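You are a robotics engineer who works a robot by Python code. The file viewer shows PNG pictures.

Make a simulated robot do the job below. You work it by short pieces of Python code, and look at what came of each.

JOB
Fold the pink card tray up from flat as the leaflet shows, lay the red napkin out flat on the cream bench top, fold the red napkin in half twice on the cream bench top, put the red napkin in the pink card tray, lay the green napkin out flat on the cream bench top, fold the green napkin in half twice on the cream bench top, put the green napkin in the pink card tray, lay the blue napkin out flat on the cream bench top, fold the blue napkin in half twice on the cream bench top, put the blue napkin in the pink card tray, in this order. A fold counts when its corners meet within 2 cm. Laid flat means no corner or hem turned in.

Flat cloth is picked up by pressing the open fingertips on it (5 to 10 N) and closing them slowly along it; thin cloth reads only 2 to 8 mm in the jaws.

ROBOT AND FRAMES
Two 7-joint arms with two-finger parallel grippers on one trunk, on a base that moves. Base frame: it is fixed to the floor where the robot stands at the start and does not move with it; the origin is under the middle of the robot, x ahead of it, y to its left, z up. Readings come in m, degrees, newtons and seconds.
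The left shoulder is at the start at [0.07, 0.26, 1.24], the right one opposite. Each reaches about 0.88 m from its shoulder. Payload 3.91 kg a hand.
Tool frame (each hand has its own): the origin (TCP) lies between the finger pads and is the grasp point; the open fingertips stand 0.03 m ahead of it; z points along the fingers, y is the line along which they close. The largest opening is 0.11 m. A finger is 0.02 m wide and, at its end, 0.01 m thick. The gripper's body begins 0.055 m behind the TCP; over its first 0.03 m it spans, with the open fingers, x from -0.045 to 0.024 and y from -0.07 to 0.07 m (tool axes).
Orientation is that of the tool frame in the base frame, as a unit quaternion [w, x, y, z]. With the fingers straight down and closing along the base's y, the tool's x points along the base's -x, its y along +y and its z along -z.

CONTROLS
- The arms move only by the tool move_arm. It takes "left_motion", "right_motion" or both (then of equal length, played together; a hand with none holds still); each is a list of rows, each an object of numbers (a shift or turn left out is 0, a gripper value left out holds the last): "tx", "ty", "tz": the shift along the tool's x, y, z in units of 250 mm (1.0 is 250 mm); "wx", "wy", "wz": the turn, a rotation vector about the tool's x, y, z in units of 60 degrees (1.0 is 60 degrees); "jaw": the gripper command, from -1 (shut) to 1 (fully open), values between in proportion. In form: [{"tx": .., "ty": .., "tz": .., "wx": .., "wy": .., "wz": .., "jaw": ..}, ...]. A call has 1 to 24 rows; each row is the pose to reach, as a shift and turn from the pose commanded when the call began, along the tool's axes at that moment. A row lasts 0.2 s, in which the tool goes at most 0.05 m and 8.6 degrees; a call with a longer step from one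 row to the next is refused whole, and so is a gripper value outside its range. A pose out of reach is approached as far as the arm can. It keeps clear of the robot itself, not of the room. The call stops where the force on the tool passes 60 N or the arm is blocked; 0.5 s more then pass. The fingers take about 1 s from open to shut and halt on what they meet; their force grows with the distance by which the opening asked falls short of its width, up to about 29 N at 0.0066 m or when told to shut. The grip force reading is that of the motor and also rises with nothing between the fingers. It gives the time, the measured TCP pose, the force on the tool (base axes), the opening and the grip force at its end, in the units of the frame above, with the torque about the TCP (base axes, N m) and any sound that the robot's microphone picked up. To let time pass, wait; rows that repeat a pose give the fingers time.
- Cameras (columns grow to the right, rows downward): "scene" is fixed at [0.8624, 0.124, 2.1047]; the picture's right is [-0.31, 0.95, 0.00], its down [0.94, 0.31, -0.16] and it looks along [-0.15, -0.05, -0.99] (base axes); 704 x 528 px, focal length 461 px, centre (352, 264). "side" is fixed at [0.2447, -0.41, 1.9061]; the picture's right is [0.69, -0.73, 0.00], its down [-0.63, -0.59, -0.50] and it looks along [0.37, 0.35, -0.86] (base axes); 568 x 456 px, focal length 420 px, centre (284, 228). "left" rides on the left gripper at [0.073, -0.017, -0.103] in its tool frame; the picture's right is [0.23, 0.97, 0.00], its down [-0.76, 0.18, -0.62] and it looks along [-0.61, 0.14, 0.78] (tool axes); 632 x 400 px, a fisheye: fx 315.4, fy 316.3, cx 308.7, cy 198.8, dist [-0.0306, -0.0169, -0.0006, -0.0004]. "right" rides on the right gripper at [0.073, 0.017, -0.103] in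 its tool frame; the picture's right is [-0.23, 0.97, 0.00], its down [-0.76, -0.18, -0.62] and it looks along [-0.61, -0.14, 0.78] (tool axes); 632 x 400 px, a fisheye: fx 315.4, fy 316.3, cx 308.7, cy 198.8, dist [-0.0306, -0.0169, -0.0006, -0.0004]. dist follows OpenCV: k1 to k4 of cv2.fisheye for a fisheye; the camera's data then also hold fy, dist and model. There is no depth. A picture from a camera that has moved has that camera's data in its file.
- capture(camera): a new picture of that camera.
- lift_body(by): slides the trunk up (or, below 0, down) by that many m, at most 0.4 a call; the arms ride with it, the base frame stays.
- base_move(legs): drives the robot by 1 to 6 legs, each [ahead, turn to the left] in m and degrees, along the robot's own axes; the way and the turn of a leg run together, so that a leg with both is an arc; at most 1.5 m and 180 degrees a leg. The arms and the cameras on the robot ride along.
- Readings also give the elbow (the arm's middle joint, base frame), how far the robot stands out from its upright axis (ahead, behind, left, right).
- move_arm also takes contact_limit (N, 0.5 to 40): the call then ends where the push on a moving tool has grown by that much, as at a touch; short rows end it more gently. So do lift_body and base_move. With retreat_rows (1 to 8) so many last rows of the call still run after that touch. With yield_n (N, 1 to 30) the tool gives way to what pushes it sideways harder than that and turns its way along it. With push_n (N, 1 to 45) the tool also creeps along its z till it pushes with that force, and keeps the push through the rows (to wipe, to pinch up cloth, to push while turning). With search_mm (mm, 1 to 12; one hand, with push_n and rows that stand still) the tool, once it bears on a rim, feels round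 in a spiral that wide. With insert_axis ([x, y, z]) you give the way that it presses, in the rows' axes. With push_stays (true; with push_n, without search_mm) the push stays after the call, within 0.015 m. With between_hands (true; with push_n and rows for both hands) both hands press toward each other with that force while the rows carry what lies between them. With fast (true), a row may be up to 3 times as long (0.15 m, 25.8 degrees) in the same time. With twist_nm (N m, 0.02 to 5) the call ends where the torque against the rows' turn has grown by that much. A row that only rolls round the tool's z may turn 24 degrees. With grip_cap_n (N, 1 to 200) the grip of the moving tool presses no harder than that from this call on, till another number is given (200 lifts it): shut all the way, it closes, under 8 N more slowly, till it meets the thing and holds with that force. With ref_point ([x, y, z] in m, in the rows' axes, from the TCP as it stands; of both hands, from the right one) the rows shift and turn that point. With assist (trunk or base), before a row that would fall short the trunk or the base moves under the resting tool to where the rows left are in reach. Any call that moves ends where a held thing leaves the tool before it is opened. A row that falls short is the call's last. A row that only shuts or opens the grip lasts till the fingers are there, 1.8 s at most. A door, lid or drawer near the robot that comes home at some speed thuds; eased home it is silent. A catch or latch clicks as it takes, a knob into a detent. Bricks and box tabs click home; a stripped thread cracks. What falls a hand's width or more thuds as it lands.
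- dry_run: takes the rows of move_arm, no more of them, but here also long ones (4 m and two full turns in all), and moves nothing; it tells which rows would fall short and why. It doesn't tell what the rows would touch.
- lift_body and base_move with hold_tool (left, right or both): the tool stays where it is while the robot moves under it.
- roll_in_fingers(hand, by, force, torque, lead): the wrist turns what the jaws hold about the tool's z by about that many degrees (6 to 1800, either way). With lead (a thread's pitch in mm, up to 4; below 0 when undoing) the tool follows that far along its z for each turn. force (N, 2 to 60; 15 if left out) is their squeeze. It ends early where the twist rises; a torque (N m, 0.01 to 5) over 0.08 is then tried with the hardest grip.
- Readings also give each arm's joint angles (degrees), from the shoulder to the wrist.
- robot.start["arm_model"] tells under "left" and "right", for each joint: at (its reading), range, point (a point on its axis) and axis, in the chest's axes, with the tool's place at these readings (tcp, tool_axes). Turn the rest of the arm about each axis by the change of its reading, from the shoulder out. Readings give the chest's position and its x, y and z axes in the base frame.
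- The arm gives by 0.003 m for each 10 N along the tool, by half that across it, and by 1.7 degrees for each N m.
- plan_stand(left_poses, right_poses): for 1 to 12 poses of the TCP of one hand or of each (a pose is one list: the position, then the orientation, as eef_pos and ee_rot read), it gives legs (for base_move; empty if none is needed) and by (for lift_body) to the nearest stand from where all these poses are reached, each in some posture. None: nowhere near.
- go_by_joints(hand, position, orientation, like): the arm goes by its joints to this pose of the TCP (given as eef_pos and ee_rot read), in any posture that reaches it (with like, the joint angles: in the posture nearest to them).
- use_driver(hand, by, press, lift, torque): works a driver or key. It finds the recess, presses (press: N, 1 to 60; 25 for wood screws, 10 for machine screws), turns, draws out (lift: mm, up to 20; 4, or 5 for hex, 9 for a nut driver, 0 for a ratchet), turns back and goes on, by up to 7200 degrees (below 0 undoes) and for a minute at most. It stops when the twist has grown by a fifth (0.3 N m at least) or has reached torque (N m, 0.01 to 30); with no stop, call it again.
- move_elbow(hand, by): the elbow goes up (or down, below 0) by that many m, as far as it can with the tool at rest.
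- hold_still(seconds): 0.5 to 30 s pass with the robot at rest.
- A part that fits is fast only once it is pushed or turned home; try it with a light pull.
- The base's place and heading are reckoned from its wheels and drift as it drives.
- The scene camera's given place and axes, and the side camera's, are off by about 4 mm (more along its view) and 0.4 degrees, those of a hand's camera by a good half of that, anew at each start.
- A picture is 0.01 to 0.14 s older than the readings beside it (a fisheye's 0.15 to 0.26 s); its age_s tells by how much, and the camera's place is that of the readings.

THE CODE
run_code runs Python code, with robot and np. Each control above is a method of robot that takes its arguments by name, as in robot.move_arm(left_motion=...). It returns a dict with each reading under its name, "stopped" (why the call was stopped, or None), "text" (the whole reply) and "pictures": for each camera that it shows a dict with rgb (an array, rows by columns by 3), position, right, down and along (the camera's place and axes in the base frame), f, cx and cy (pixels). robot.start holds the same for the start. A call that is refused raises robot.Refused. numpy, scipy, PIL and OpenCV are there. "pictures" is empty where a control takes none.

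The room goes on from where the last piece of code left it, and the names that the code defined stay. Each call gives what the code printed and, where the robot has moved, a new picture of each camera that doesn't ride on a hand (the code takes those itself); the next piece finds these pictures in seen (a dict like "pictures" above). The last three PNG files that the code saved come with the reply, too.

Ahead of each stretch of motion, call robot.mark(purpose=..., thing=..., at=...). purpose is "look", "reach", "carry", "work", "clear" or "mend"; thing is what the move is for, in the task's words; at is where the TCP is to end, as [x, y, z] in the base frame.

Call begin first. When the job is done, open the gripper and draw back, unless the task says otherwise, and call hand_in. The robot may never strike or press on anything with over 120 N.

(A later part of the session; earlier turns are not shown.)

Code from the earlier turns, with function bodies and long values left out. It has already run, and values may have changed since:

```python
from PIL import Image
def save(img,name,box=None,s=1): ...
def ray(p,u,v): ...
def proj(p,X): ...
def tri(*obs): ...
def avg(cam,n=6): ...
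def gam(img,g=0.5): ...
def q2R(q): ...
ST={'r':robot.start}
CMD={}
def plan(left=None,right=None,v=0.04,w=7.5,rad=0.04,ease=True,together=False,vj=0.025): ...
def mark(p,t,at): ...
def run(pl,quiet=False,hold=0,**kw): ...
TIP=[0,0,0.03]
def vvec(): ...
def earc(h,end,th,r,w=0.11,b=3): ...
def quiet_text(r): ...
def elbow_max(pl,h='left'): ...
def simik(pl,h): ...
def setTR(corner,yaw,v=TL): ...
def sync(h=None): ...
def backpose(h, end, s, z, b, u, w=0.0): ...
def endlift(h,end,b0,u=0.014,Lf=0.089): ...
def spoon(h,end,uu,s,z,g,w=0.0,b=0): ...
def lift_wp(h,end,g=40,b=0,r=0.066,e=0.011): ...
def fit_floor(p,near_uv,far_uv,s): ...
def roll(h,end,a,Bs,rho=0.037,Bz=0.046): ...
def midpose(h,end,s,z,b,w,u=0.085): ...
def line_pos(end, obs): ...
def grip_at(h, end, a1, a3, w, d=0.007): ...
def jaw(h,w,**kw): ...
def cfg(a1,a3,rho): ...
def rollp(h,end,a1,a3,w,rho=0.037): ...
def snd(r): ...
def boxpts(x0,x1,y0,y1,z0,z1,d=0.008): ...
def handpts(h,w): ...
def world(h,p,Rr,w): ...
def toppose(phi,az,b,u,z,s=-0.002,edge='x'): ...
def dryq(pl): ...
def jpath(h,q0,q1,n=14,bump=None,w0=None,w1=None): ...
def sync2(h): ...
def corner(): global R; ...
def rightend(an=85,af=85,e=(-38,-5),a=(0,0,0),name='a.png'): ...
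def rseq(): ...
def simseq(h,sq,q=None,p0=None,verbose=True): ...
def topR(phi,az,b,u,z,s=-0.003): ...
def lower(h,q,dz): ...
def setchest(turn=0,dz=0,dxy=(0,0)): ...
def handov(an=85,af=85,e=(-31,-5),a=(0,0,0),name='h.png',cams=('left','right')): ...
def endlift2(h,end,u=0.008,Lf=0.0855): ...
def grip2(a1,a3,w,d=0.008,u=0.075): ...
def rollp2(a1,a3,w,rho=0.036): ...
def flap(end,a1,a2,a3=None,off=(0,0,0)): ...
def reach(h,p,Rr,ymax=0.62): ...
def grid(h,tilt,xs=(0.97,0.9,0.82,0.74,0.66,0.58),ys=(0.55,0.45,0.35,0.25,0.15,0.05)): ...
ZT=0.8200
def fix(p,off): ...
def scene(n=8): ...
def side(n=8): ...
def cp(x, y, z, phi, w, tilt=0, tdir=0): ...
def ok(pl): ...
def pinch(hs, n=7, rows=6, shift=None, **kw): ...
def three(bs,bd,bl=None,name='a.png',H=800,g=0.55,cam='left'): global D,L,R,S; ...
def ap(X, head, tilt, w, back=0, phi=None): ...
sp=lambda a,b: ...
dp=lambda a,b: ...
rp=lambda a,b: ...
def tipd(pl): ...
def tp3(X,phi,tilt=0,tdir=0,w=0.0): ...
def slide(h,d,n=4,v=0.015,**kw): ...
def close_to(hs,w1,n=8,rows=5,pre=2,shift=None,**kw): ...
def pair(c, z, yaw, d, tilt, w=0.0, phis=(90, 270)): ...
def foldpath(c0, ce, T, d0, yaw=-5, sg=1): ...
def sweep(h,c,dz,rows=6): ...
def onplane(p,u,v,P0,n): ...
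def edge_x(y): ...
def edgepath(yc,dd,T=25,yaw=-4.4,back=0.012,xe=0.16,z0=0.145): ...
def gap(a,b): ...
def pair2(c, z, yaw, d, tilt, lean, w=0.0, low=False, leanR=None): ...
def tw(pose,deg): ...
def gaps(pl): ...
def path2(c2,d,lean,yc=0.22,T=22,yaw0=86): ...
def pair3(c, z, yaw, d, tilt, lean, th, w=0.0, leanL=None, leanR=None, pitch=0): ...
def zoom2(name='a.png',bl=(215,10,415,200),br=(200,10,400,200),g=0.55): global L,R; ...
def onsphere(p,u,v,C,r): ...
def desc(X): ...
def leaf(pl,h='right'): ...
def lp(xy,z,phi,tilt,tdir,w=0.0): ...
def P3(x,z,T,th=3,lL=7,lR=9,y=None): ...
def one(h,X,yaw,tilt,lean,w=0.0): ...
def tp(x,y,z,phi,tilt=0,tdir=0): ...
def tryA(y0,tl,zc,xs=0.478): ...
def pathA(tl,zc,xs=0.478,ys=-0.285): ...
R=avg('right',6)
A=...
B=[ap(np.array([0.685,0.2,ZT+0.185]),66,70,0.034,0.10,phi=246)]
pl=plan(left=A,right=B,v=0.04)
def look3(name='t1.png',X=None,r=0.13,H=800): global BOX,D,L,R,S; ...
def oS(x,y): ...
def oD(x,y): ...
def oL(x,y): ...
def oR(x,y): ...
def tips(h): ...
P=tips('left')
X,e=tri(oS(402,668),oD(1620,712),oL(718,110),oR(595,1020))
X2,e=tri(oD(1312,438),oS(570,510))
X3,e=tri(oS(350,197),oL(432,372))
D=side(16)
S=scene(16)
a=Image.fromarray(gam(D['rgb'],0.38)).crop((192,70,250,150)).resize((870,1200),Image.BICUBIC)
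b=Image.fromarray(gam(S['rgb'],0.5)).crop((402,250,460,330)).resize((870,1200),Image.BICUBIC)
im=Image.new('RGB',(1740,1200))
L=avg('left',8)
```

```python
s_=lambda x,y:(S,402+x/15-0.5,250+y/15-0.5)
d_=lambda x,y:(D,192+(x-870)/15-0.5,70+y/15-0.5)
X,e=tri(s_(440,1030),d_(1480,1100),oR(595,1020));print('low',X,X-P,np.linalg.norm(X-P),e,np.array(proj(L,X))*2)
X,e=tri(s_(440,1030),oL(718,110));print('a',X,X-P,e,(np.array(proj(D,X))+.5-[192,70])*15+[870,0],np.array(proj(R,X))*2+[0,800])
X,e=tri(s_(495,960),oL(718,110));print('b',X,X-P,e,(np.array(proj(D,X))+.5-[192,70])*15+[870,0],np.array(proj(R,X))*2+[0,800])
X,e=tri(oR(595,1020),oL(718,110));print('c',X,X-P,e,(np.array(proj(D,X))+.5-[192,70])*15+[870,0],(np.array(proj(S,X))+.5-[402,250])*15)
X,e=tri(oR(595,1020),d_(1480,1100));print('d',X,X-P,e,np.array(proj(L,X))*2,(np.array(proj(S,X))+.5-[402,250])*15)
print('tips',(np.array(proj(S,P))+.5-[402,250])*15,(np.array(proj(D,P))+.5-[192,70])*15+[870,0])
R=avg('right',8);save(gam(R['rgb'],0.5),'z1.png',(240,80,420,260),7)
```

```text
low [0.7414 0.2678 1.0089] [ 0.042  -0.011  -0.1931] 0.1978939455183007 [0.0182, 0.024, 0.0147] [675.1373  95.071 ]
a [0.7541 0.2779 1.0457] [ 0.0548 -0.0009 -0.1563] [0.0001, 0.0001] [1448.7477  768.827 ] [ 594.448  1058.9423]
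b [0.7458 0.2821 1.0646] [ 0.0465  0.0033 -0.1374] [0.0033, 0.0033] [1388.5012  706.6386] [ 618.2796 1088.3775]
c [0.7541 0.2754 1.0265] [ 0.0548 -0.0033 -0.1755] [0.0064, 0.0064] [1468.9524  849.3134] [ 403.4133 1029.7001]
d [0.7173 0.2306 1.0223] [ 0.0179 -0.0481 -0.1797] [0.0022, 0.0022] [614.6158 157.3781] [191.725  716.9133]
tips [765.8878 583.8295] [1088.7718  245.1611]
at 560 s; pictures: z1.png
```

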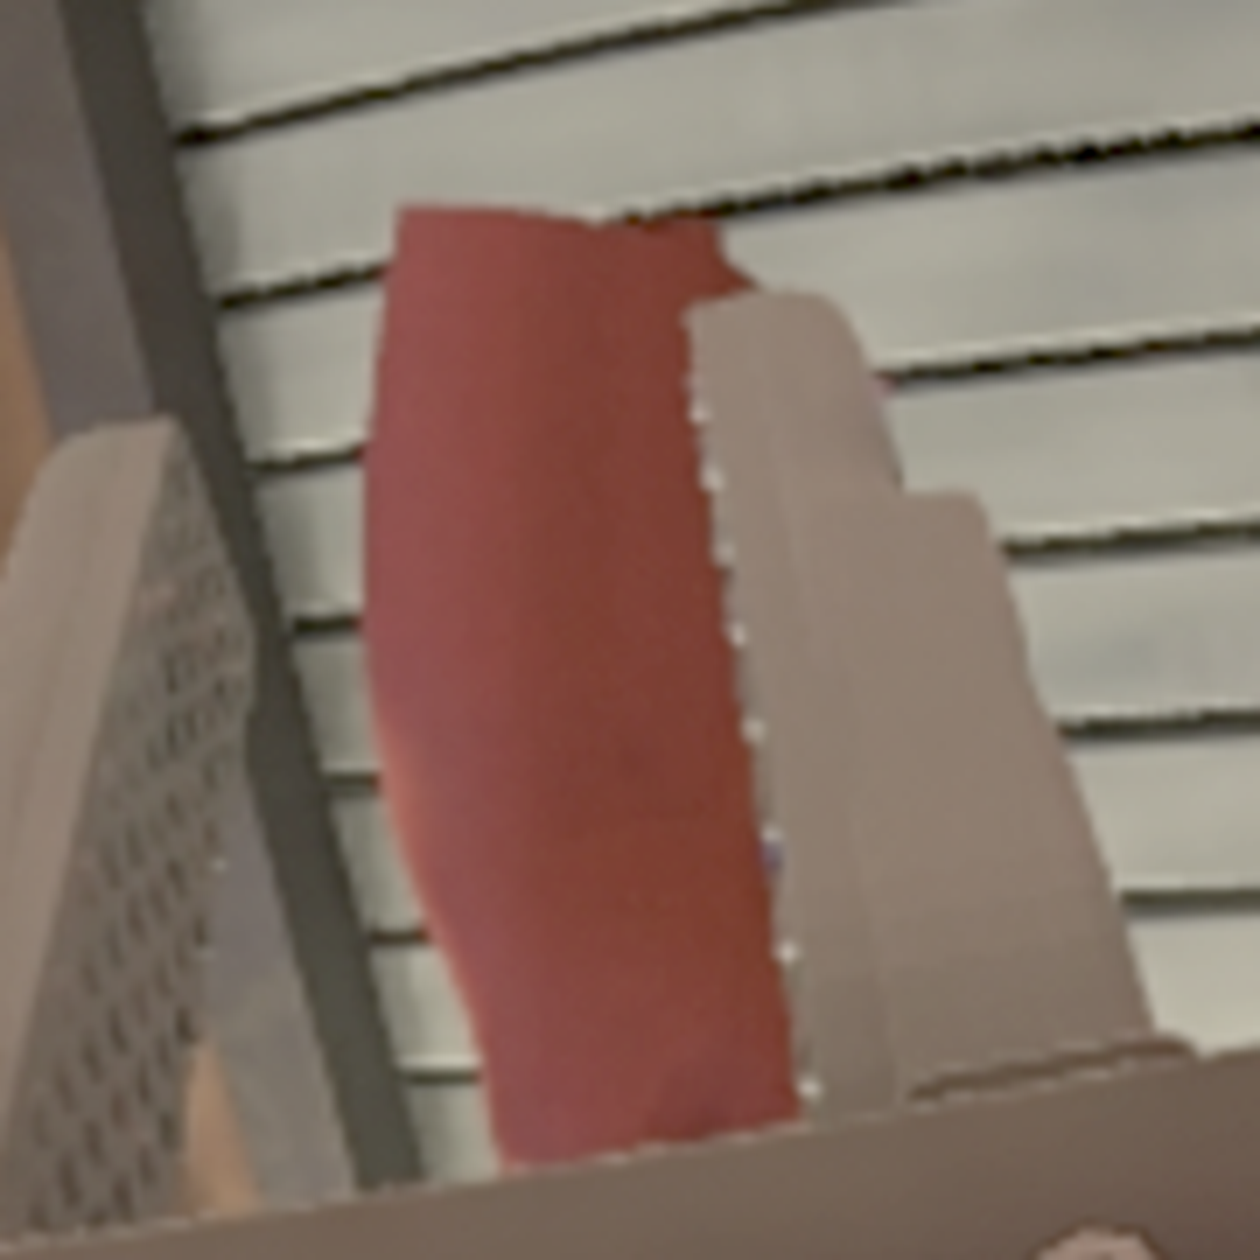

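```python
A=[tp3(np.array([0.70,0.28,ZT+0.37]),35,5,-100,0),tp3(np.array([0.705,0.275,ZT+0.35]),-22,5,-140,0)]
pl=plan(left=A,v=0.04,w=7);print(dryq(pl)[:200],simik(pl,'left'),min(gap(x,CMD['right']) for x in pl['left']))
if ok(pl):
    mark('mend','red napkin',A[-1][0])
    run(pl)
    import time;time.sleep(1.5)
look3(X=tips('left')-[0,0,0.11],r=0.14,H=950)
```

```text
every row is in reach (array([0.55, 0.55, 0.54, 0.54, 0.54, 0.53, 0.53, 0.52, 0.52, 0.52, 0.52, 0.51, 0.51, 0.51, 0.51, 0.5 , 0.5 , 0.5 ]), array([ 116.,   11., -108.,  109.,  -66.,   24.,  -27.])) 0.19916816055929973
t 563.9 stopped None {}
left [0.7054 0.2754 1.2012] z [-0.067 -0.054 -0.996] phi -21.9 F [-0.7, 0.7, 0.4] w 0.002 g 11.1 
    q [116.5, 11.2, -108.4, 109.7, -66.0, 24.2, -26.1] el [0.6115, 0.4979, 1.5302]
right [0.6359 0.0869 1.0482] z [ 0.391  0.856 -0.338] phi -114.6 F [-0.8, 0.6, -0.6] w 0.0337 g 0.0 
    q [24.7, 52.3, -90.0, 139.7, 26.6, -31.1, 24.6] el [0.5843, -0.3809, 1.1392]
at 568 s; pictures: scene, side, t1.png, h1.png
```

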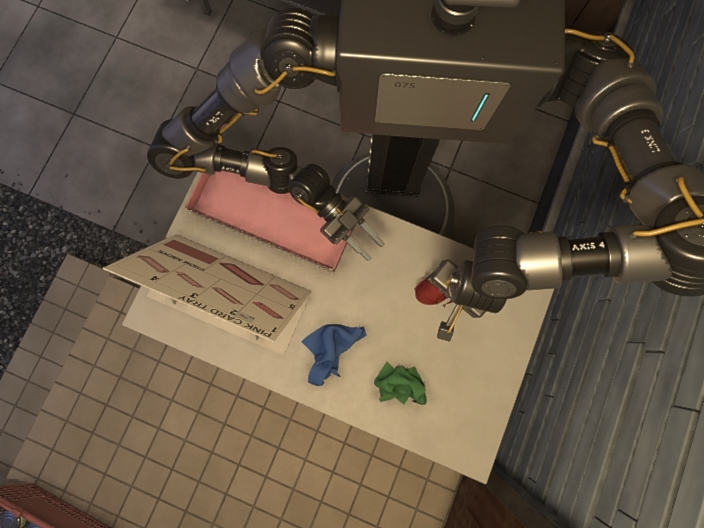

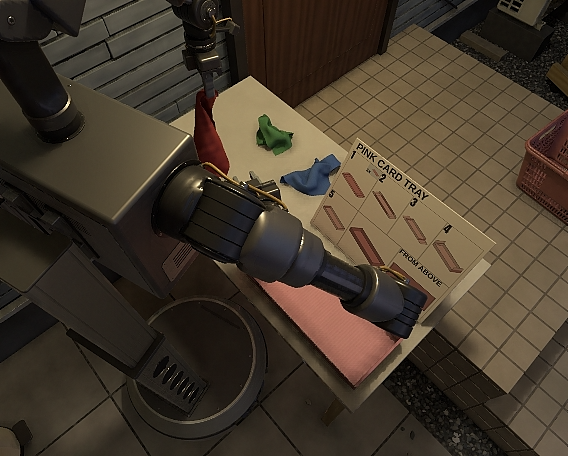

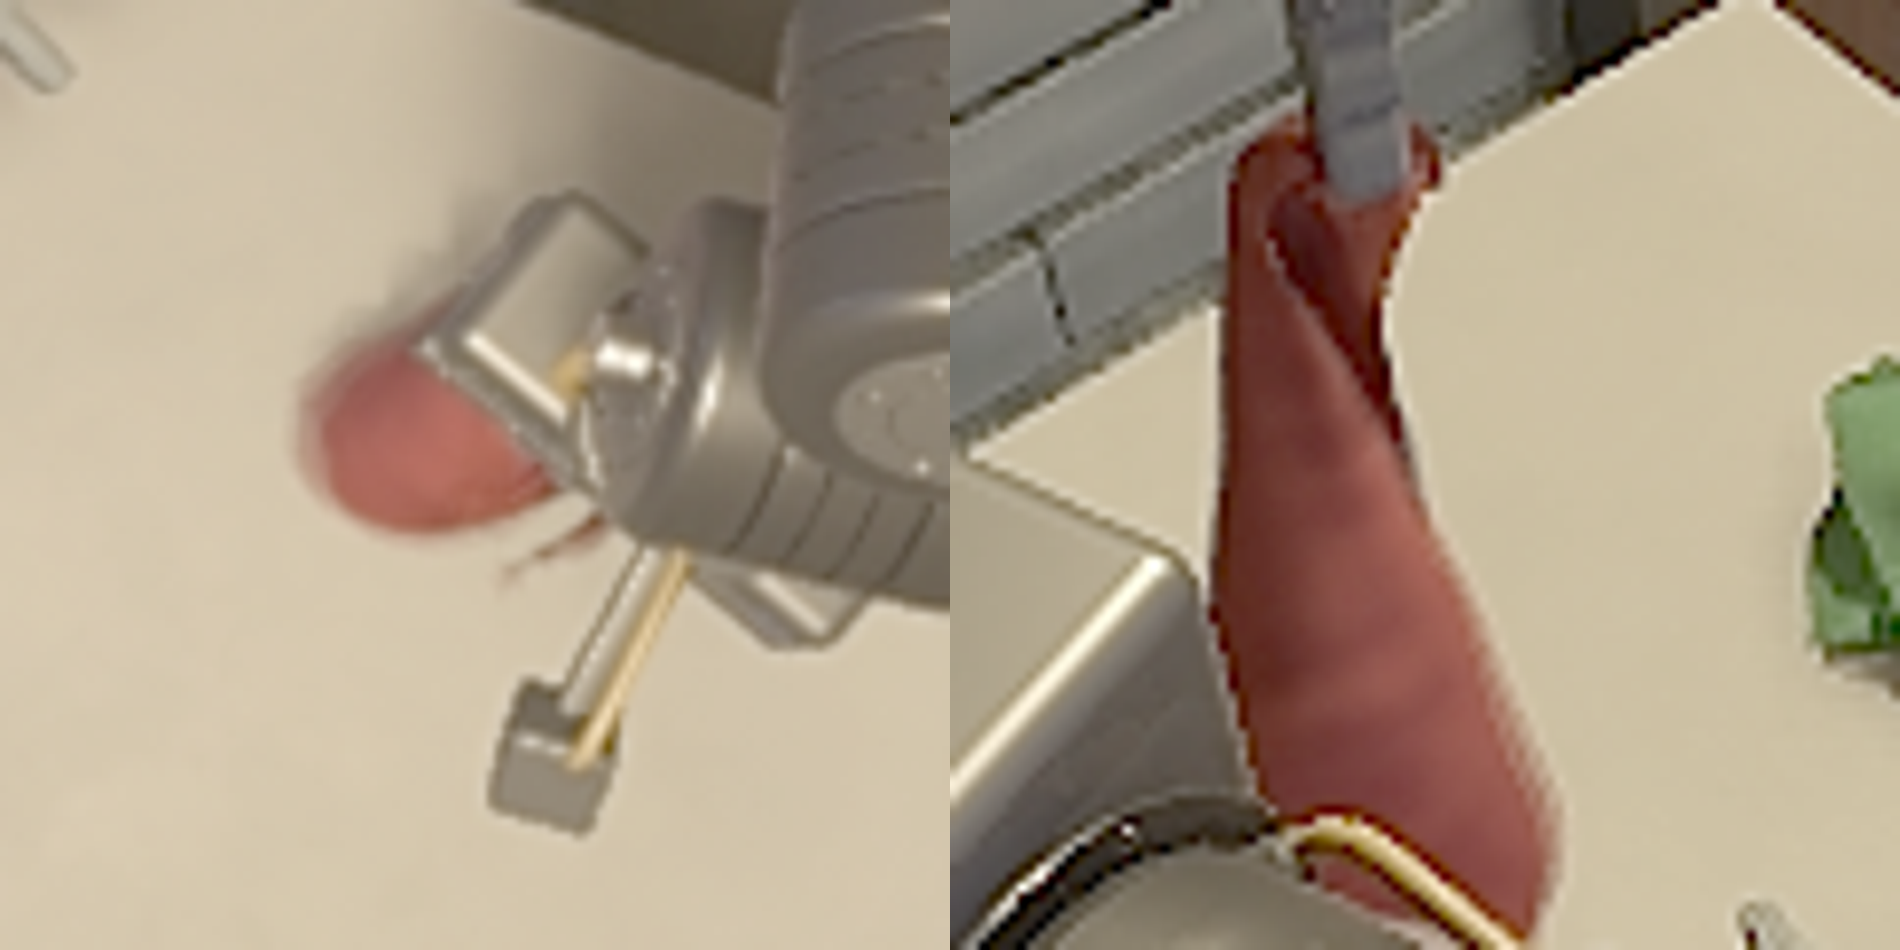

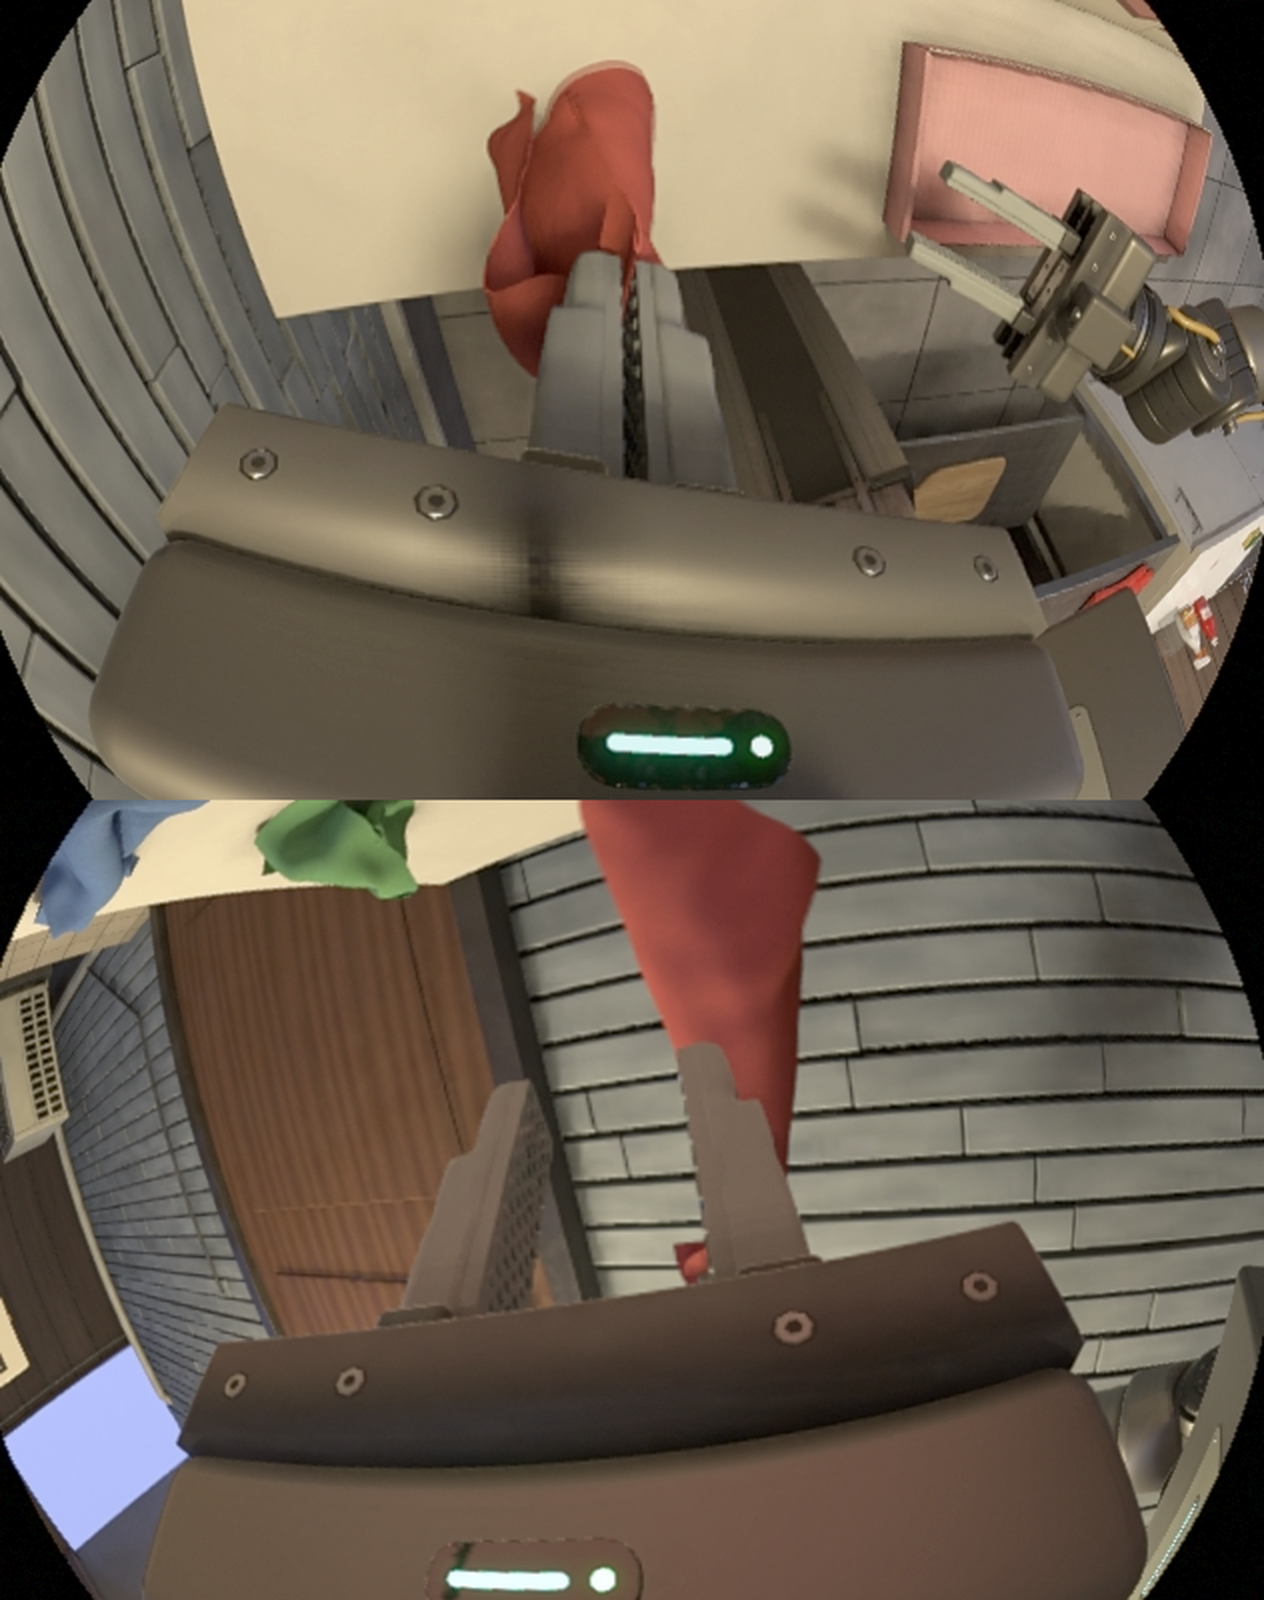

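```python
look3(X=tips('left')-[0,0,0.13],r=0.14,H=950)
L=avg('left',6);save(gam(L['rgb'],0.5),'z1.png',(220,10,360,200),7)
```

```text
at 569 s; pictures: t1.png, h1.png, z1.png
```

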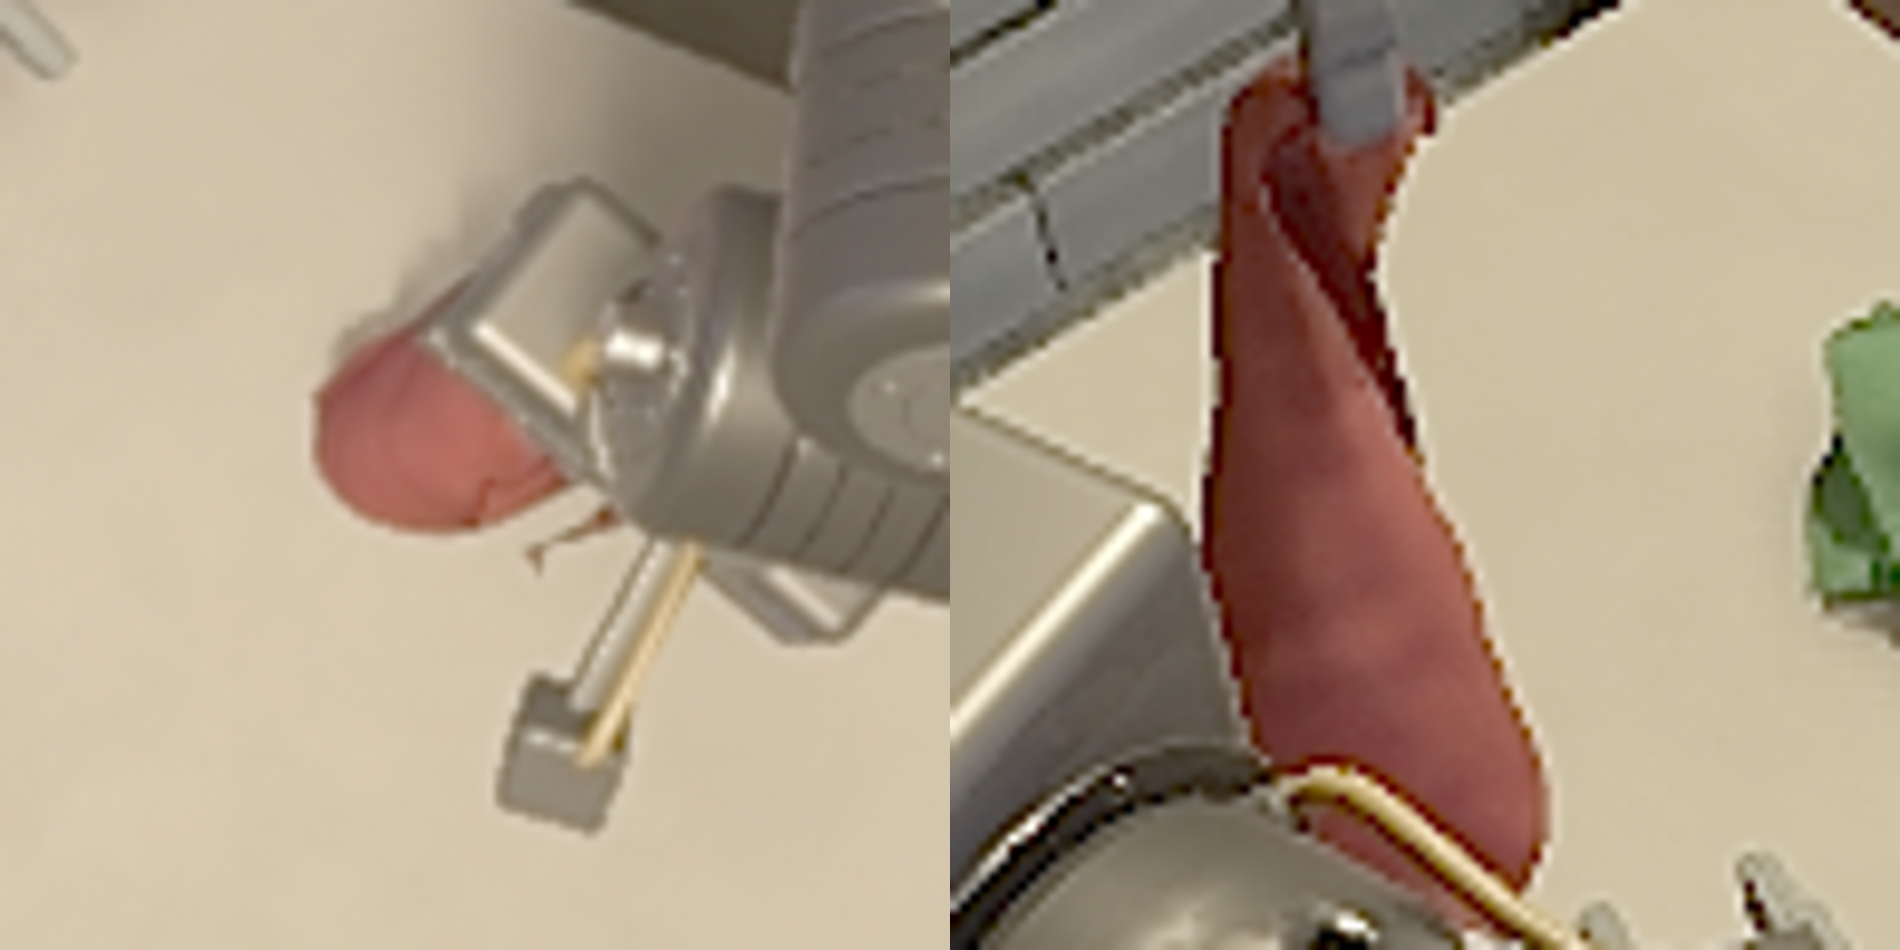

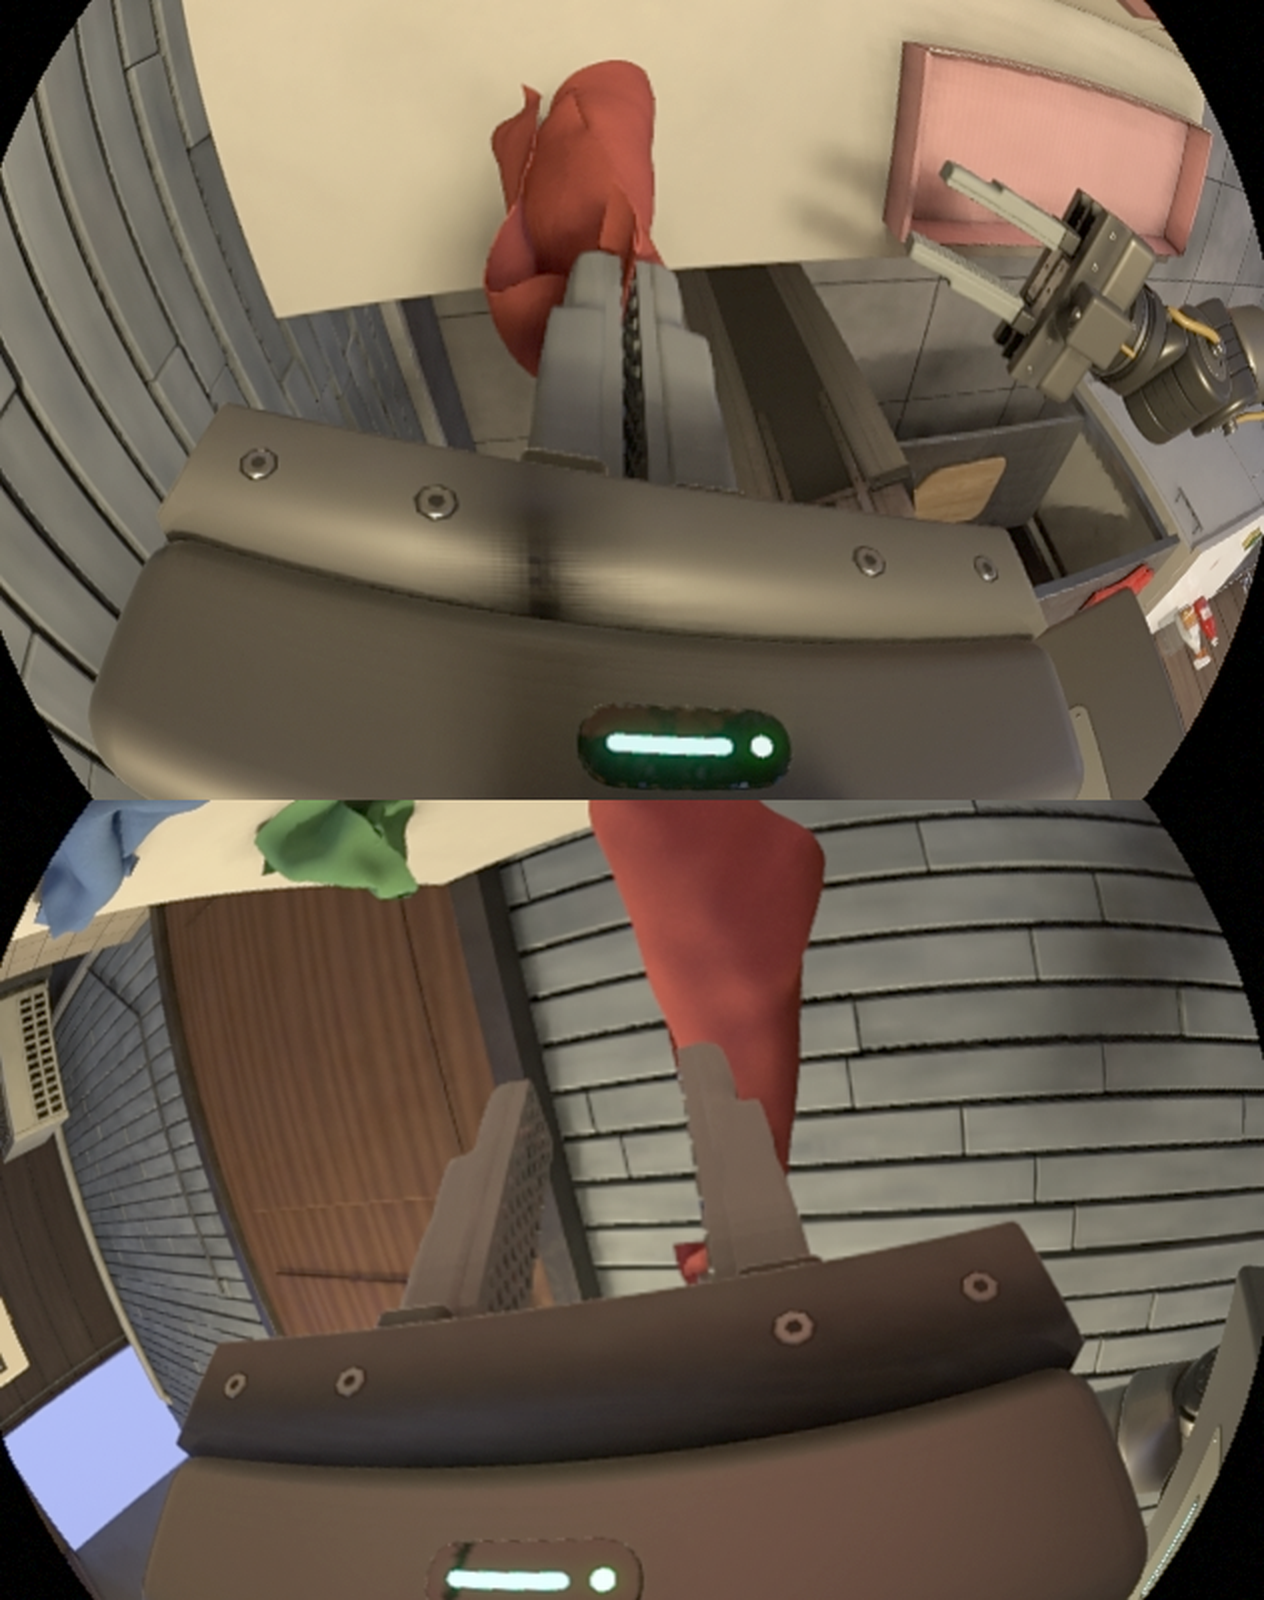

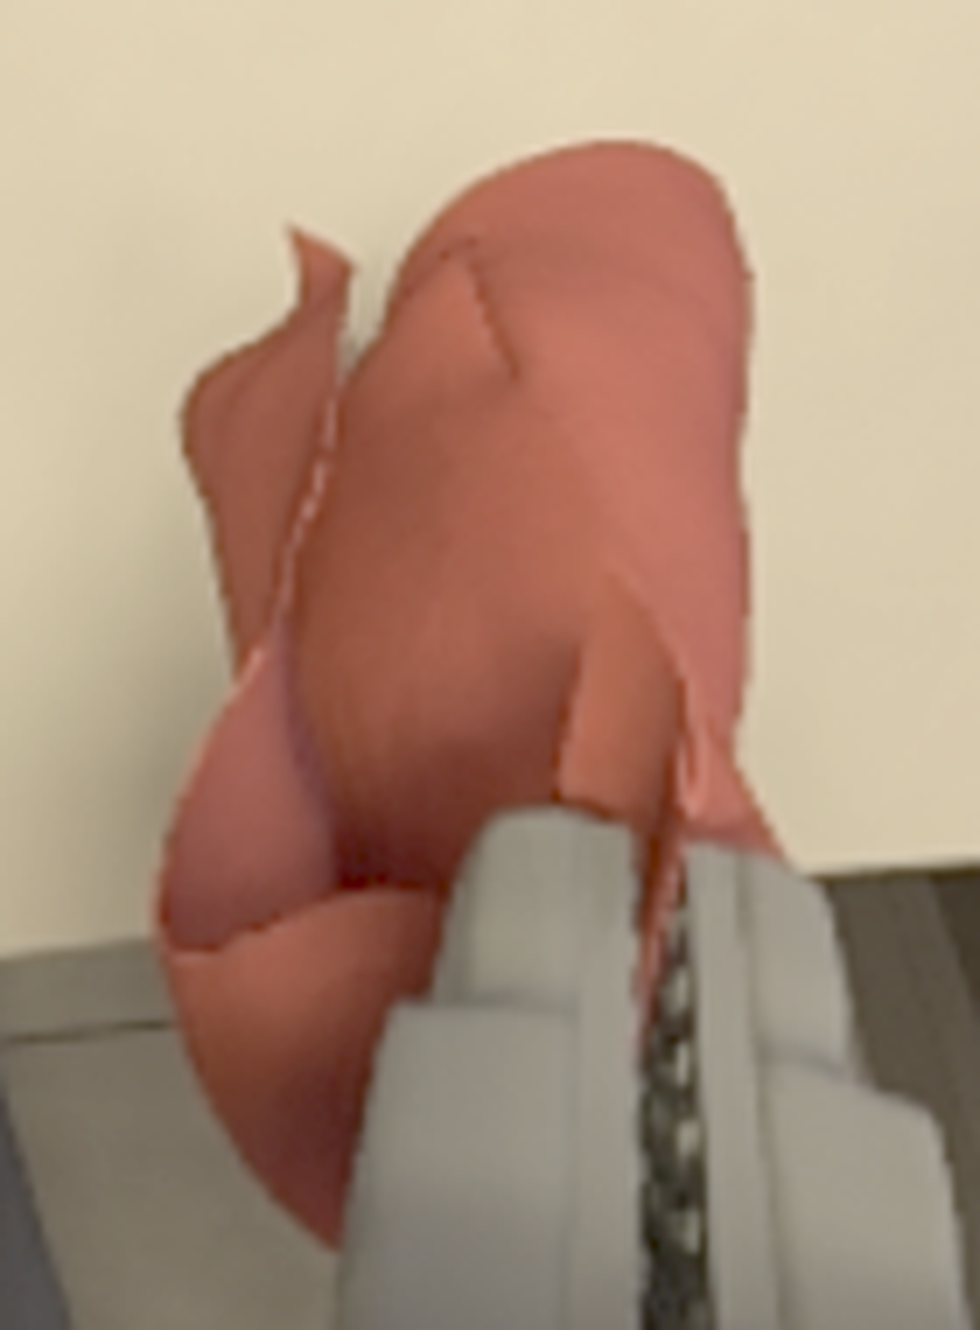

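```python
P=tips('left')
l_=lambda x,y:(L,220+x/7-0.5,10+y/7-0.5)
for nm,a_,b_ in (('t1',oS(540,573),l_(295,228)),('t2',oS(527,552),l_(352,265)),('onroll',oS(482,482),l_(465,250))):
    X,e=tri(a_,b_);print(nm,X,X-P,round(np.linalg.norm(X-P),3),e)
for nm,b_ in (('t1',l_(295,228)),('t2',l_(352,265)),('bulge',l_(185,410)),('onroll',l_(465,250))):
    o,d=ray(*b_)
    for z in (0.15,0.2,0.25,0.3):
        X=o+d*(P[2]-z-o[2])/d[2];print(nm,z,(X-P)[:2].round(3),((np.array(proj(S,X))+0.5-BOX[0]['S'][:2])*950/(BOX[0]['S'][2]-BOX[0]['S'][0])).round())
```

```text
t1 [0.7165 0.3073 0.9769] [ 0.0131  0.0336 -0.1944] 0.198 [0.0003, 0.0003]
t2 [0.7144 0.2981 0.9998] [ 0.011   0.0243 -0.1715] 0.174 [0.0002, 0.0002]
onroll [0.689  0.2894 0.9104] [-0.0144  0.0156 -0.2609] 0.262 [0.0042, 0.0042]
t1 0.15 [0.023 0.028] [541. 589.]
t1 0.2 [0.012 0.034] [538. 571.]
t1 0.25 [0.001 0.04 ] [535. 555.]
t1 0.3 [-0.009  0.046] [532. 540.]
t2 0.15 [0.016 0.022] [527. 562.]
t2 0.2 [0.004 0.027] [522. 540.]
t2 0.25 [-0.008  0.032] [518. 521.]
t2 0.3 [-0.019  0.036] [514. 502.]
bulge 0.15 [0.001 0.047] [624. 540.]
bulge 0.2 [-0.013  0.057] [631. 515.]
bulge 0.25 [-0.028  0.066] [638. 493.]
bulge 0.3 [-0.043  0.075] [644. 473.]
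onroll 0.15 [0.015 0.008] [481. 544.]
onroll 0.2 [0.003 0.01 ] [470. 520.]
onroll 0.25 [-0.009  0.012] [460. 499.]
onroll 0.3 [-0.021  0.014] [451. 479.]
at 569 s; pictures: none, as the robot has not moved
```

```python
A=[tp3(np.array([0.685,0.255,ZT+0.375]),-105,3,-180,0)]
pl=plan(left=A,v=0.04,w=7);print(dryq(pl)[:200],simik(pl,'left'),min(gap(x,CMD['right']) for x in pl['left']))
if ok(pl):
    mark('mend','red napkin',A[-1][0])
    run(pl)
    time.sleep(2.4);scene(1);time.sleep(1.5)
look3(X=tips('left')-[0,0,0.15],r=0.14,H=950)
```

```text
every row is in reach (array([0.5 , 0.49, 0.49, 0.49, 0.48, 0.48, 0.48, 0.48, 0.47, 0.47, 0.47, 0.46, 0.46, 0.46]), array([ 125.,    6., -112.,  113.,  -60.,   28., -102.])) 0.1939686128549803
t 572.8 stopped None {}
left [0.6848 0.2546 1.2248] z [-0.048  0.006 -0.999] phi -104.9 F [0.1, 0.0, -0.5] w 0.0021 g 11.1 
    q [124.2, 6.1, -111.1, 113.2, -61.0, 27.6, -101.3] el [0.6029, 0.4622, 1.5756]
right [0.6359 0.0871 1.0482] z [ 0.391  0.856 -0.338] phi -114.6 F [-0.1, 0.5, -0.4] w 0.0337 g 0.0 
    q [24.7, 52.3, -90.0, 139.7, 26.6, -31.0, 24.6] el [0.5843, -0.3809, 1.1392]
at 573 s; pictures: scene, side, t1.png, h1.png
```

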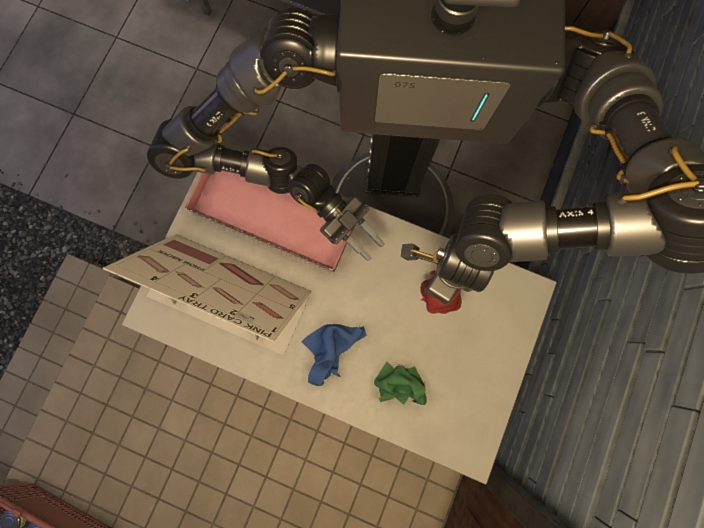

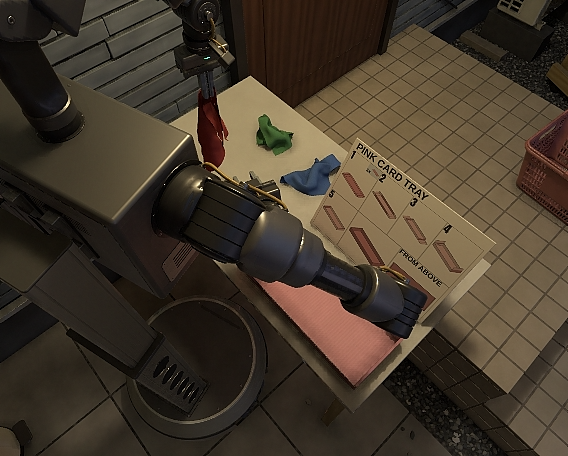

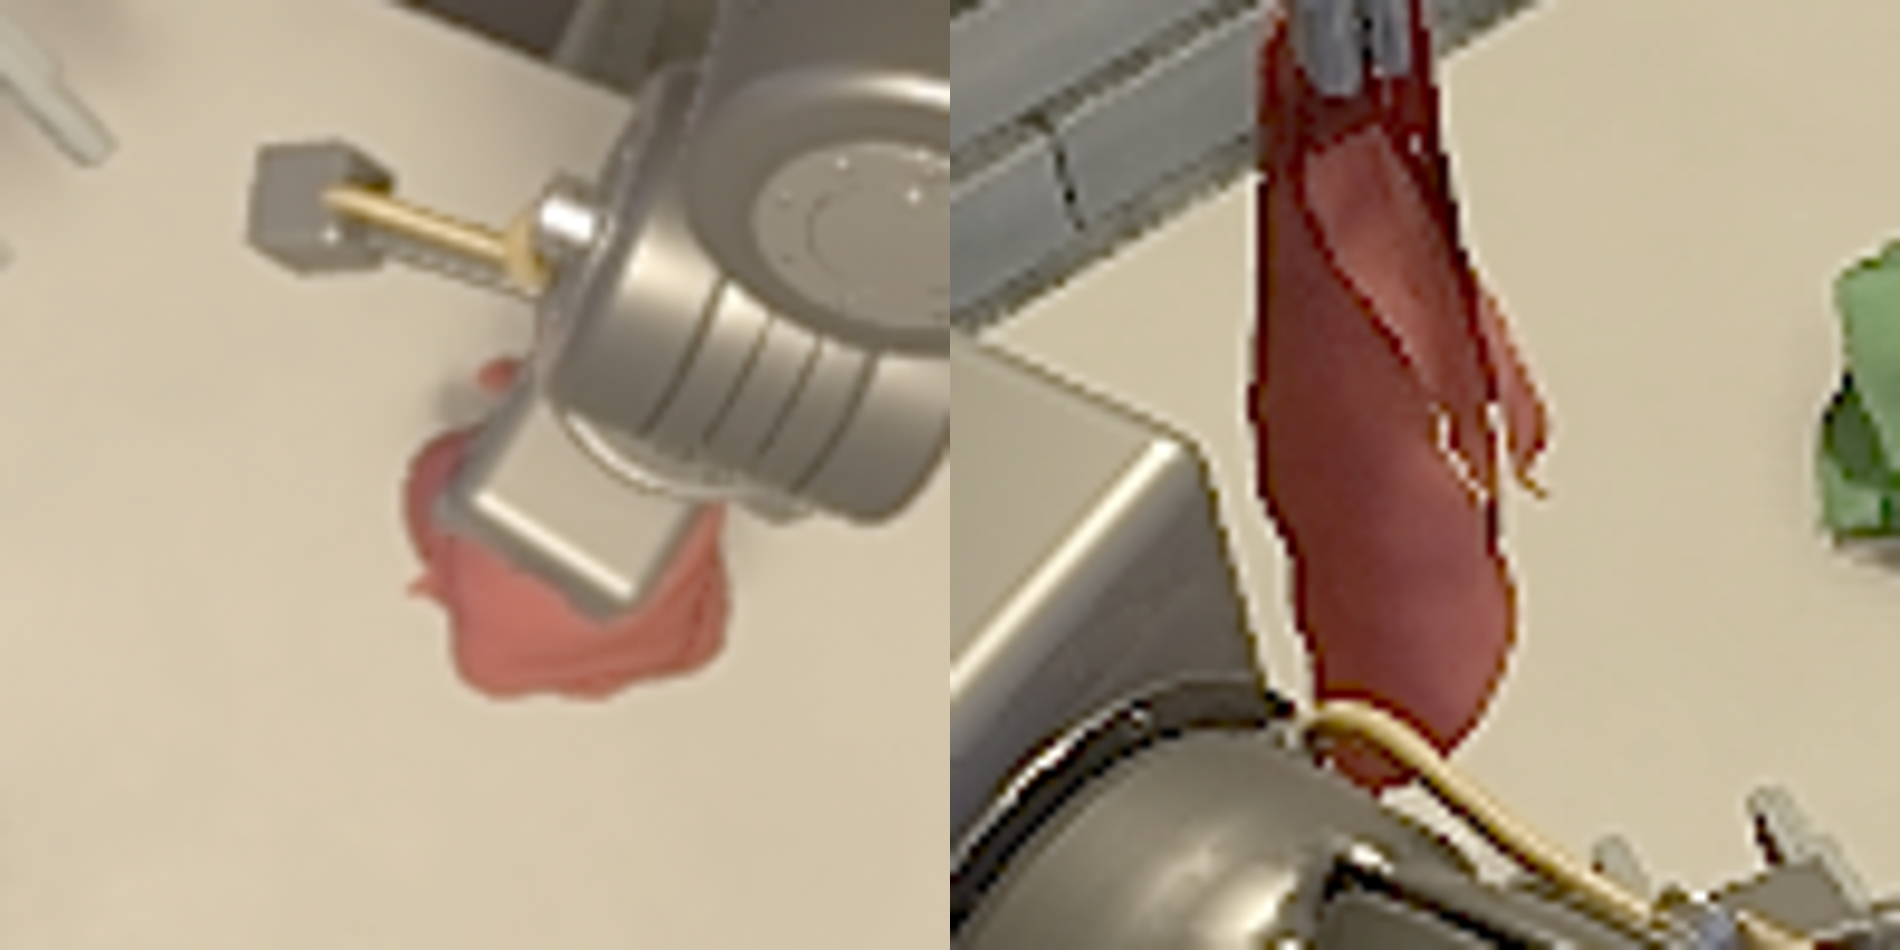

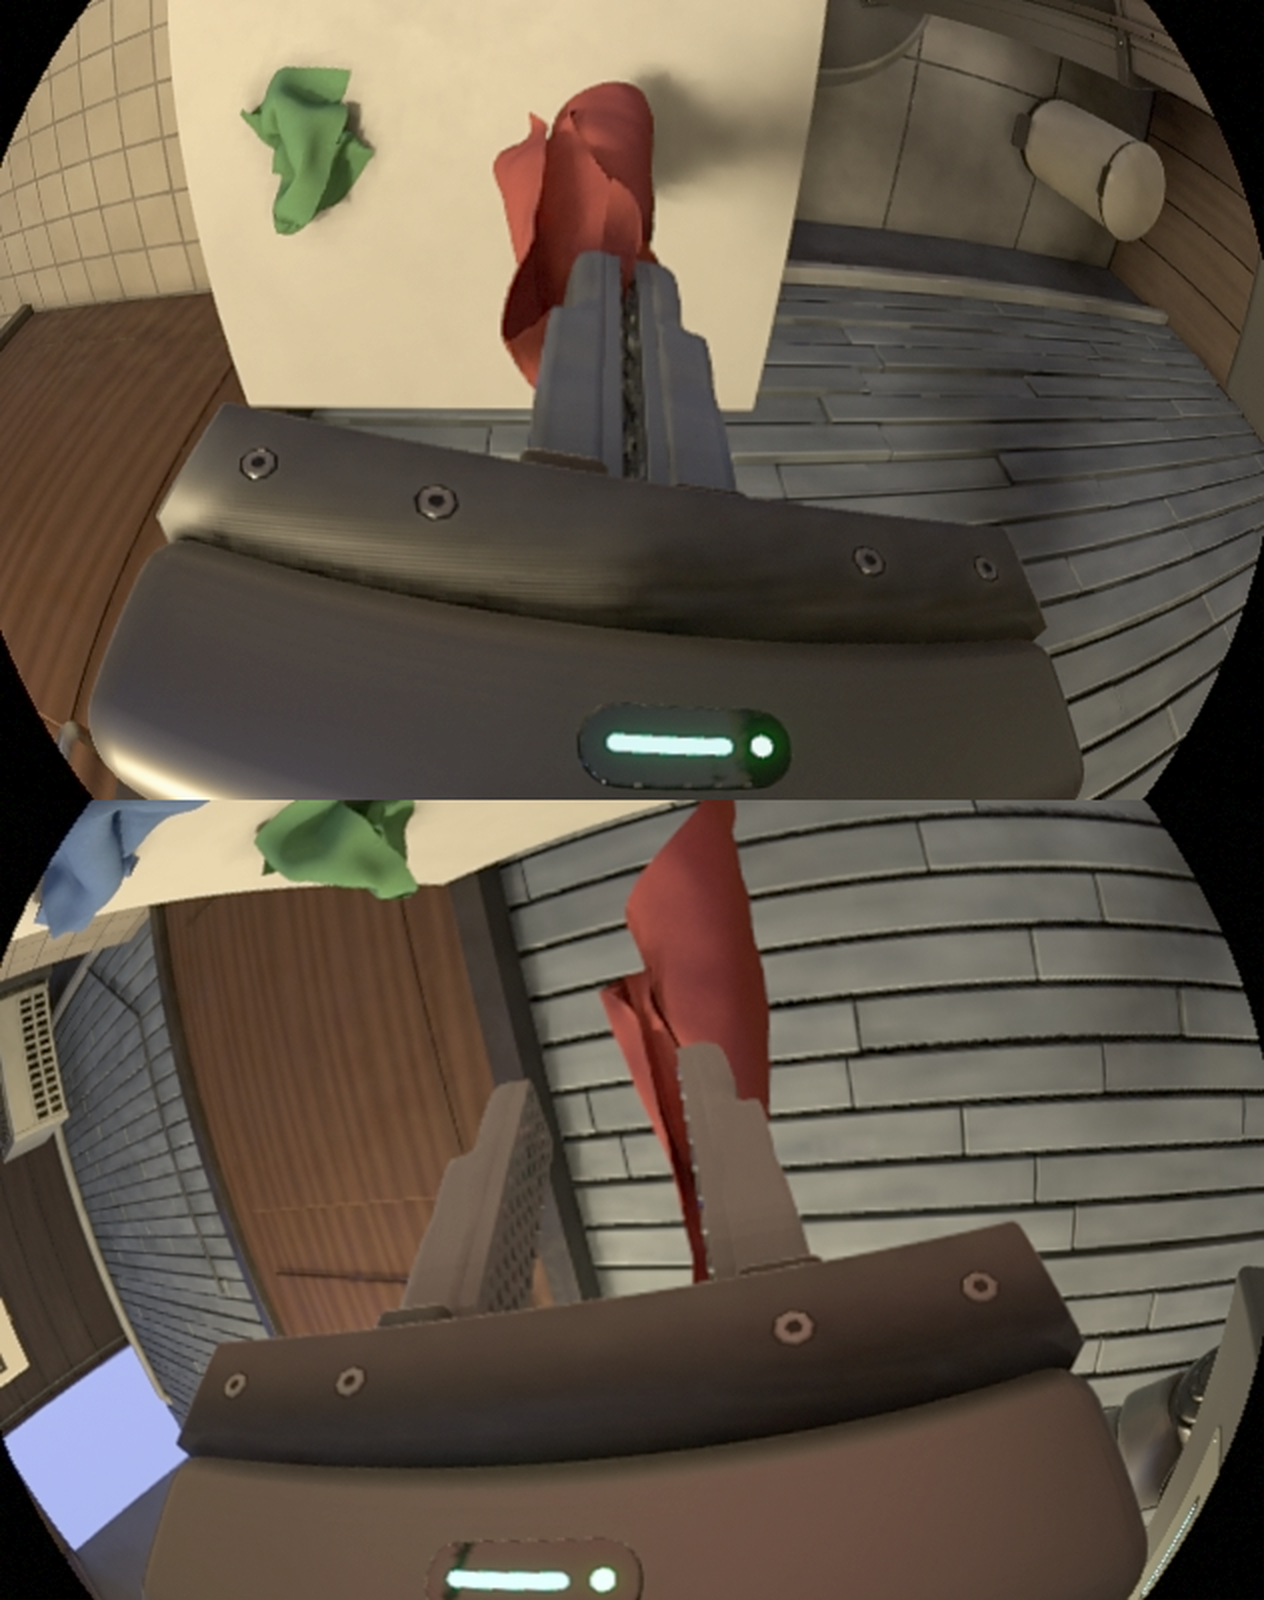

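```python
P=tips('left')
X,e=tri(oS(407,594),oD(1546,494),oL(532,112));print(X,X-P,e,np.array(proj(R,X))*2+[0,800])
R=avg('right',8);save(gam(R['rgb'],0.5),'z1.png',(280,20,400,180),8)
L=avg('left',6);save(gam(L['rgb'],0.5),'z0.png',(220,20,360,200),7)
print((np.array(proj(R,X))+.5-[280,20])*8)
```

```text
[0.7167 0.2472 1.0202] [ 0.0334 -0.0076 -0.1746] [0.0019, 0.0032, 0.0017] [ 616.0179 1008.5863]
[228.0715 678.3452]
at 573 s; pictures: z1.png, z0.png
```

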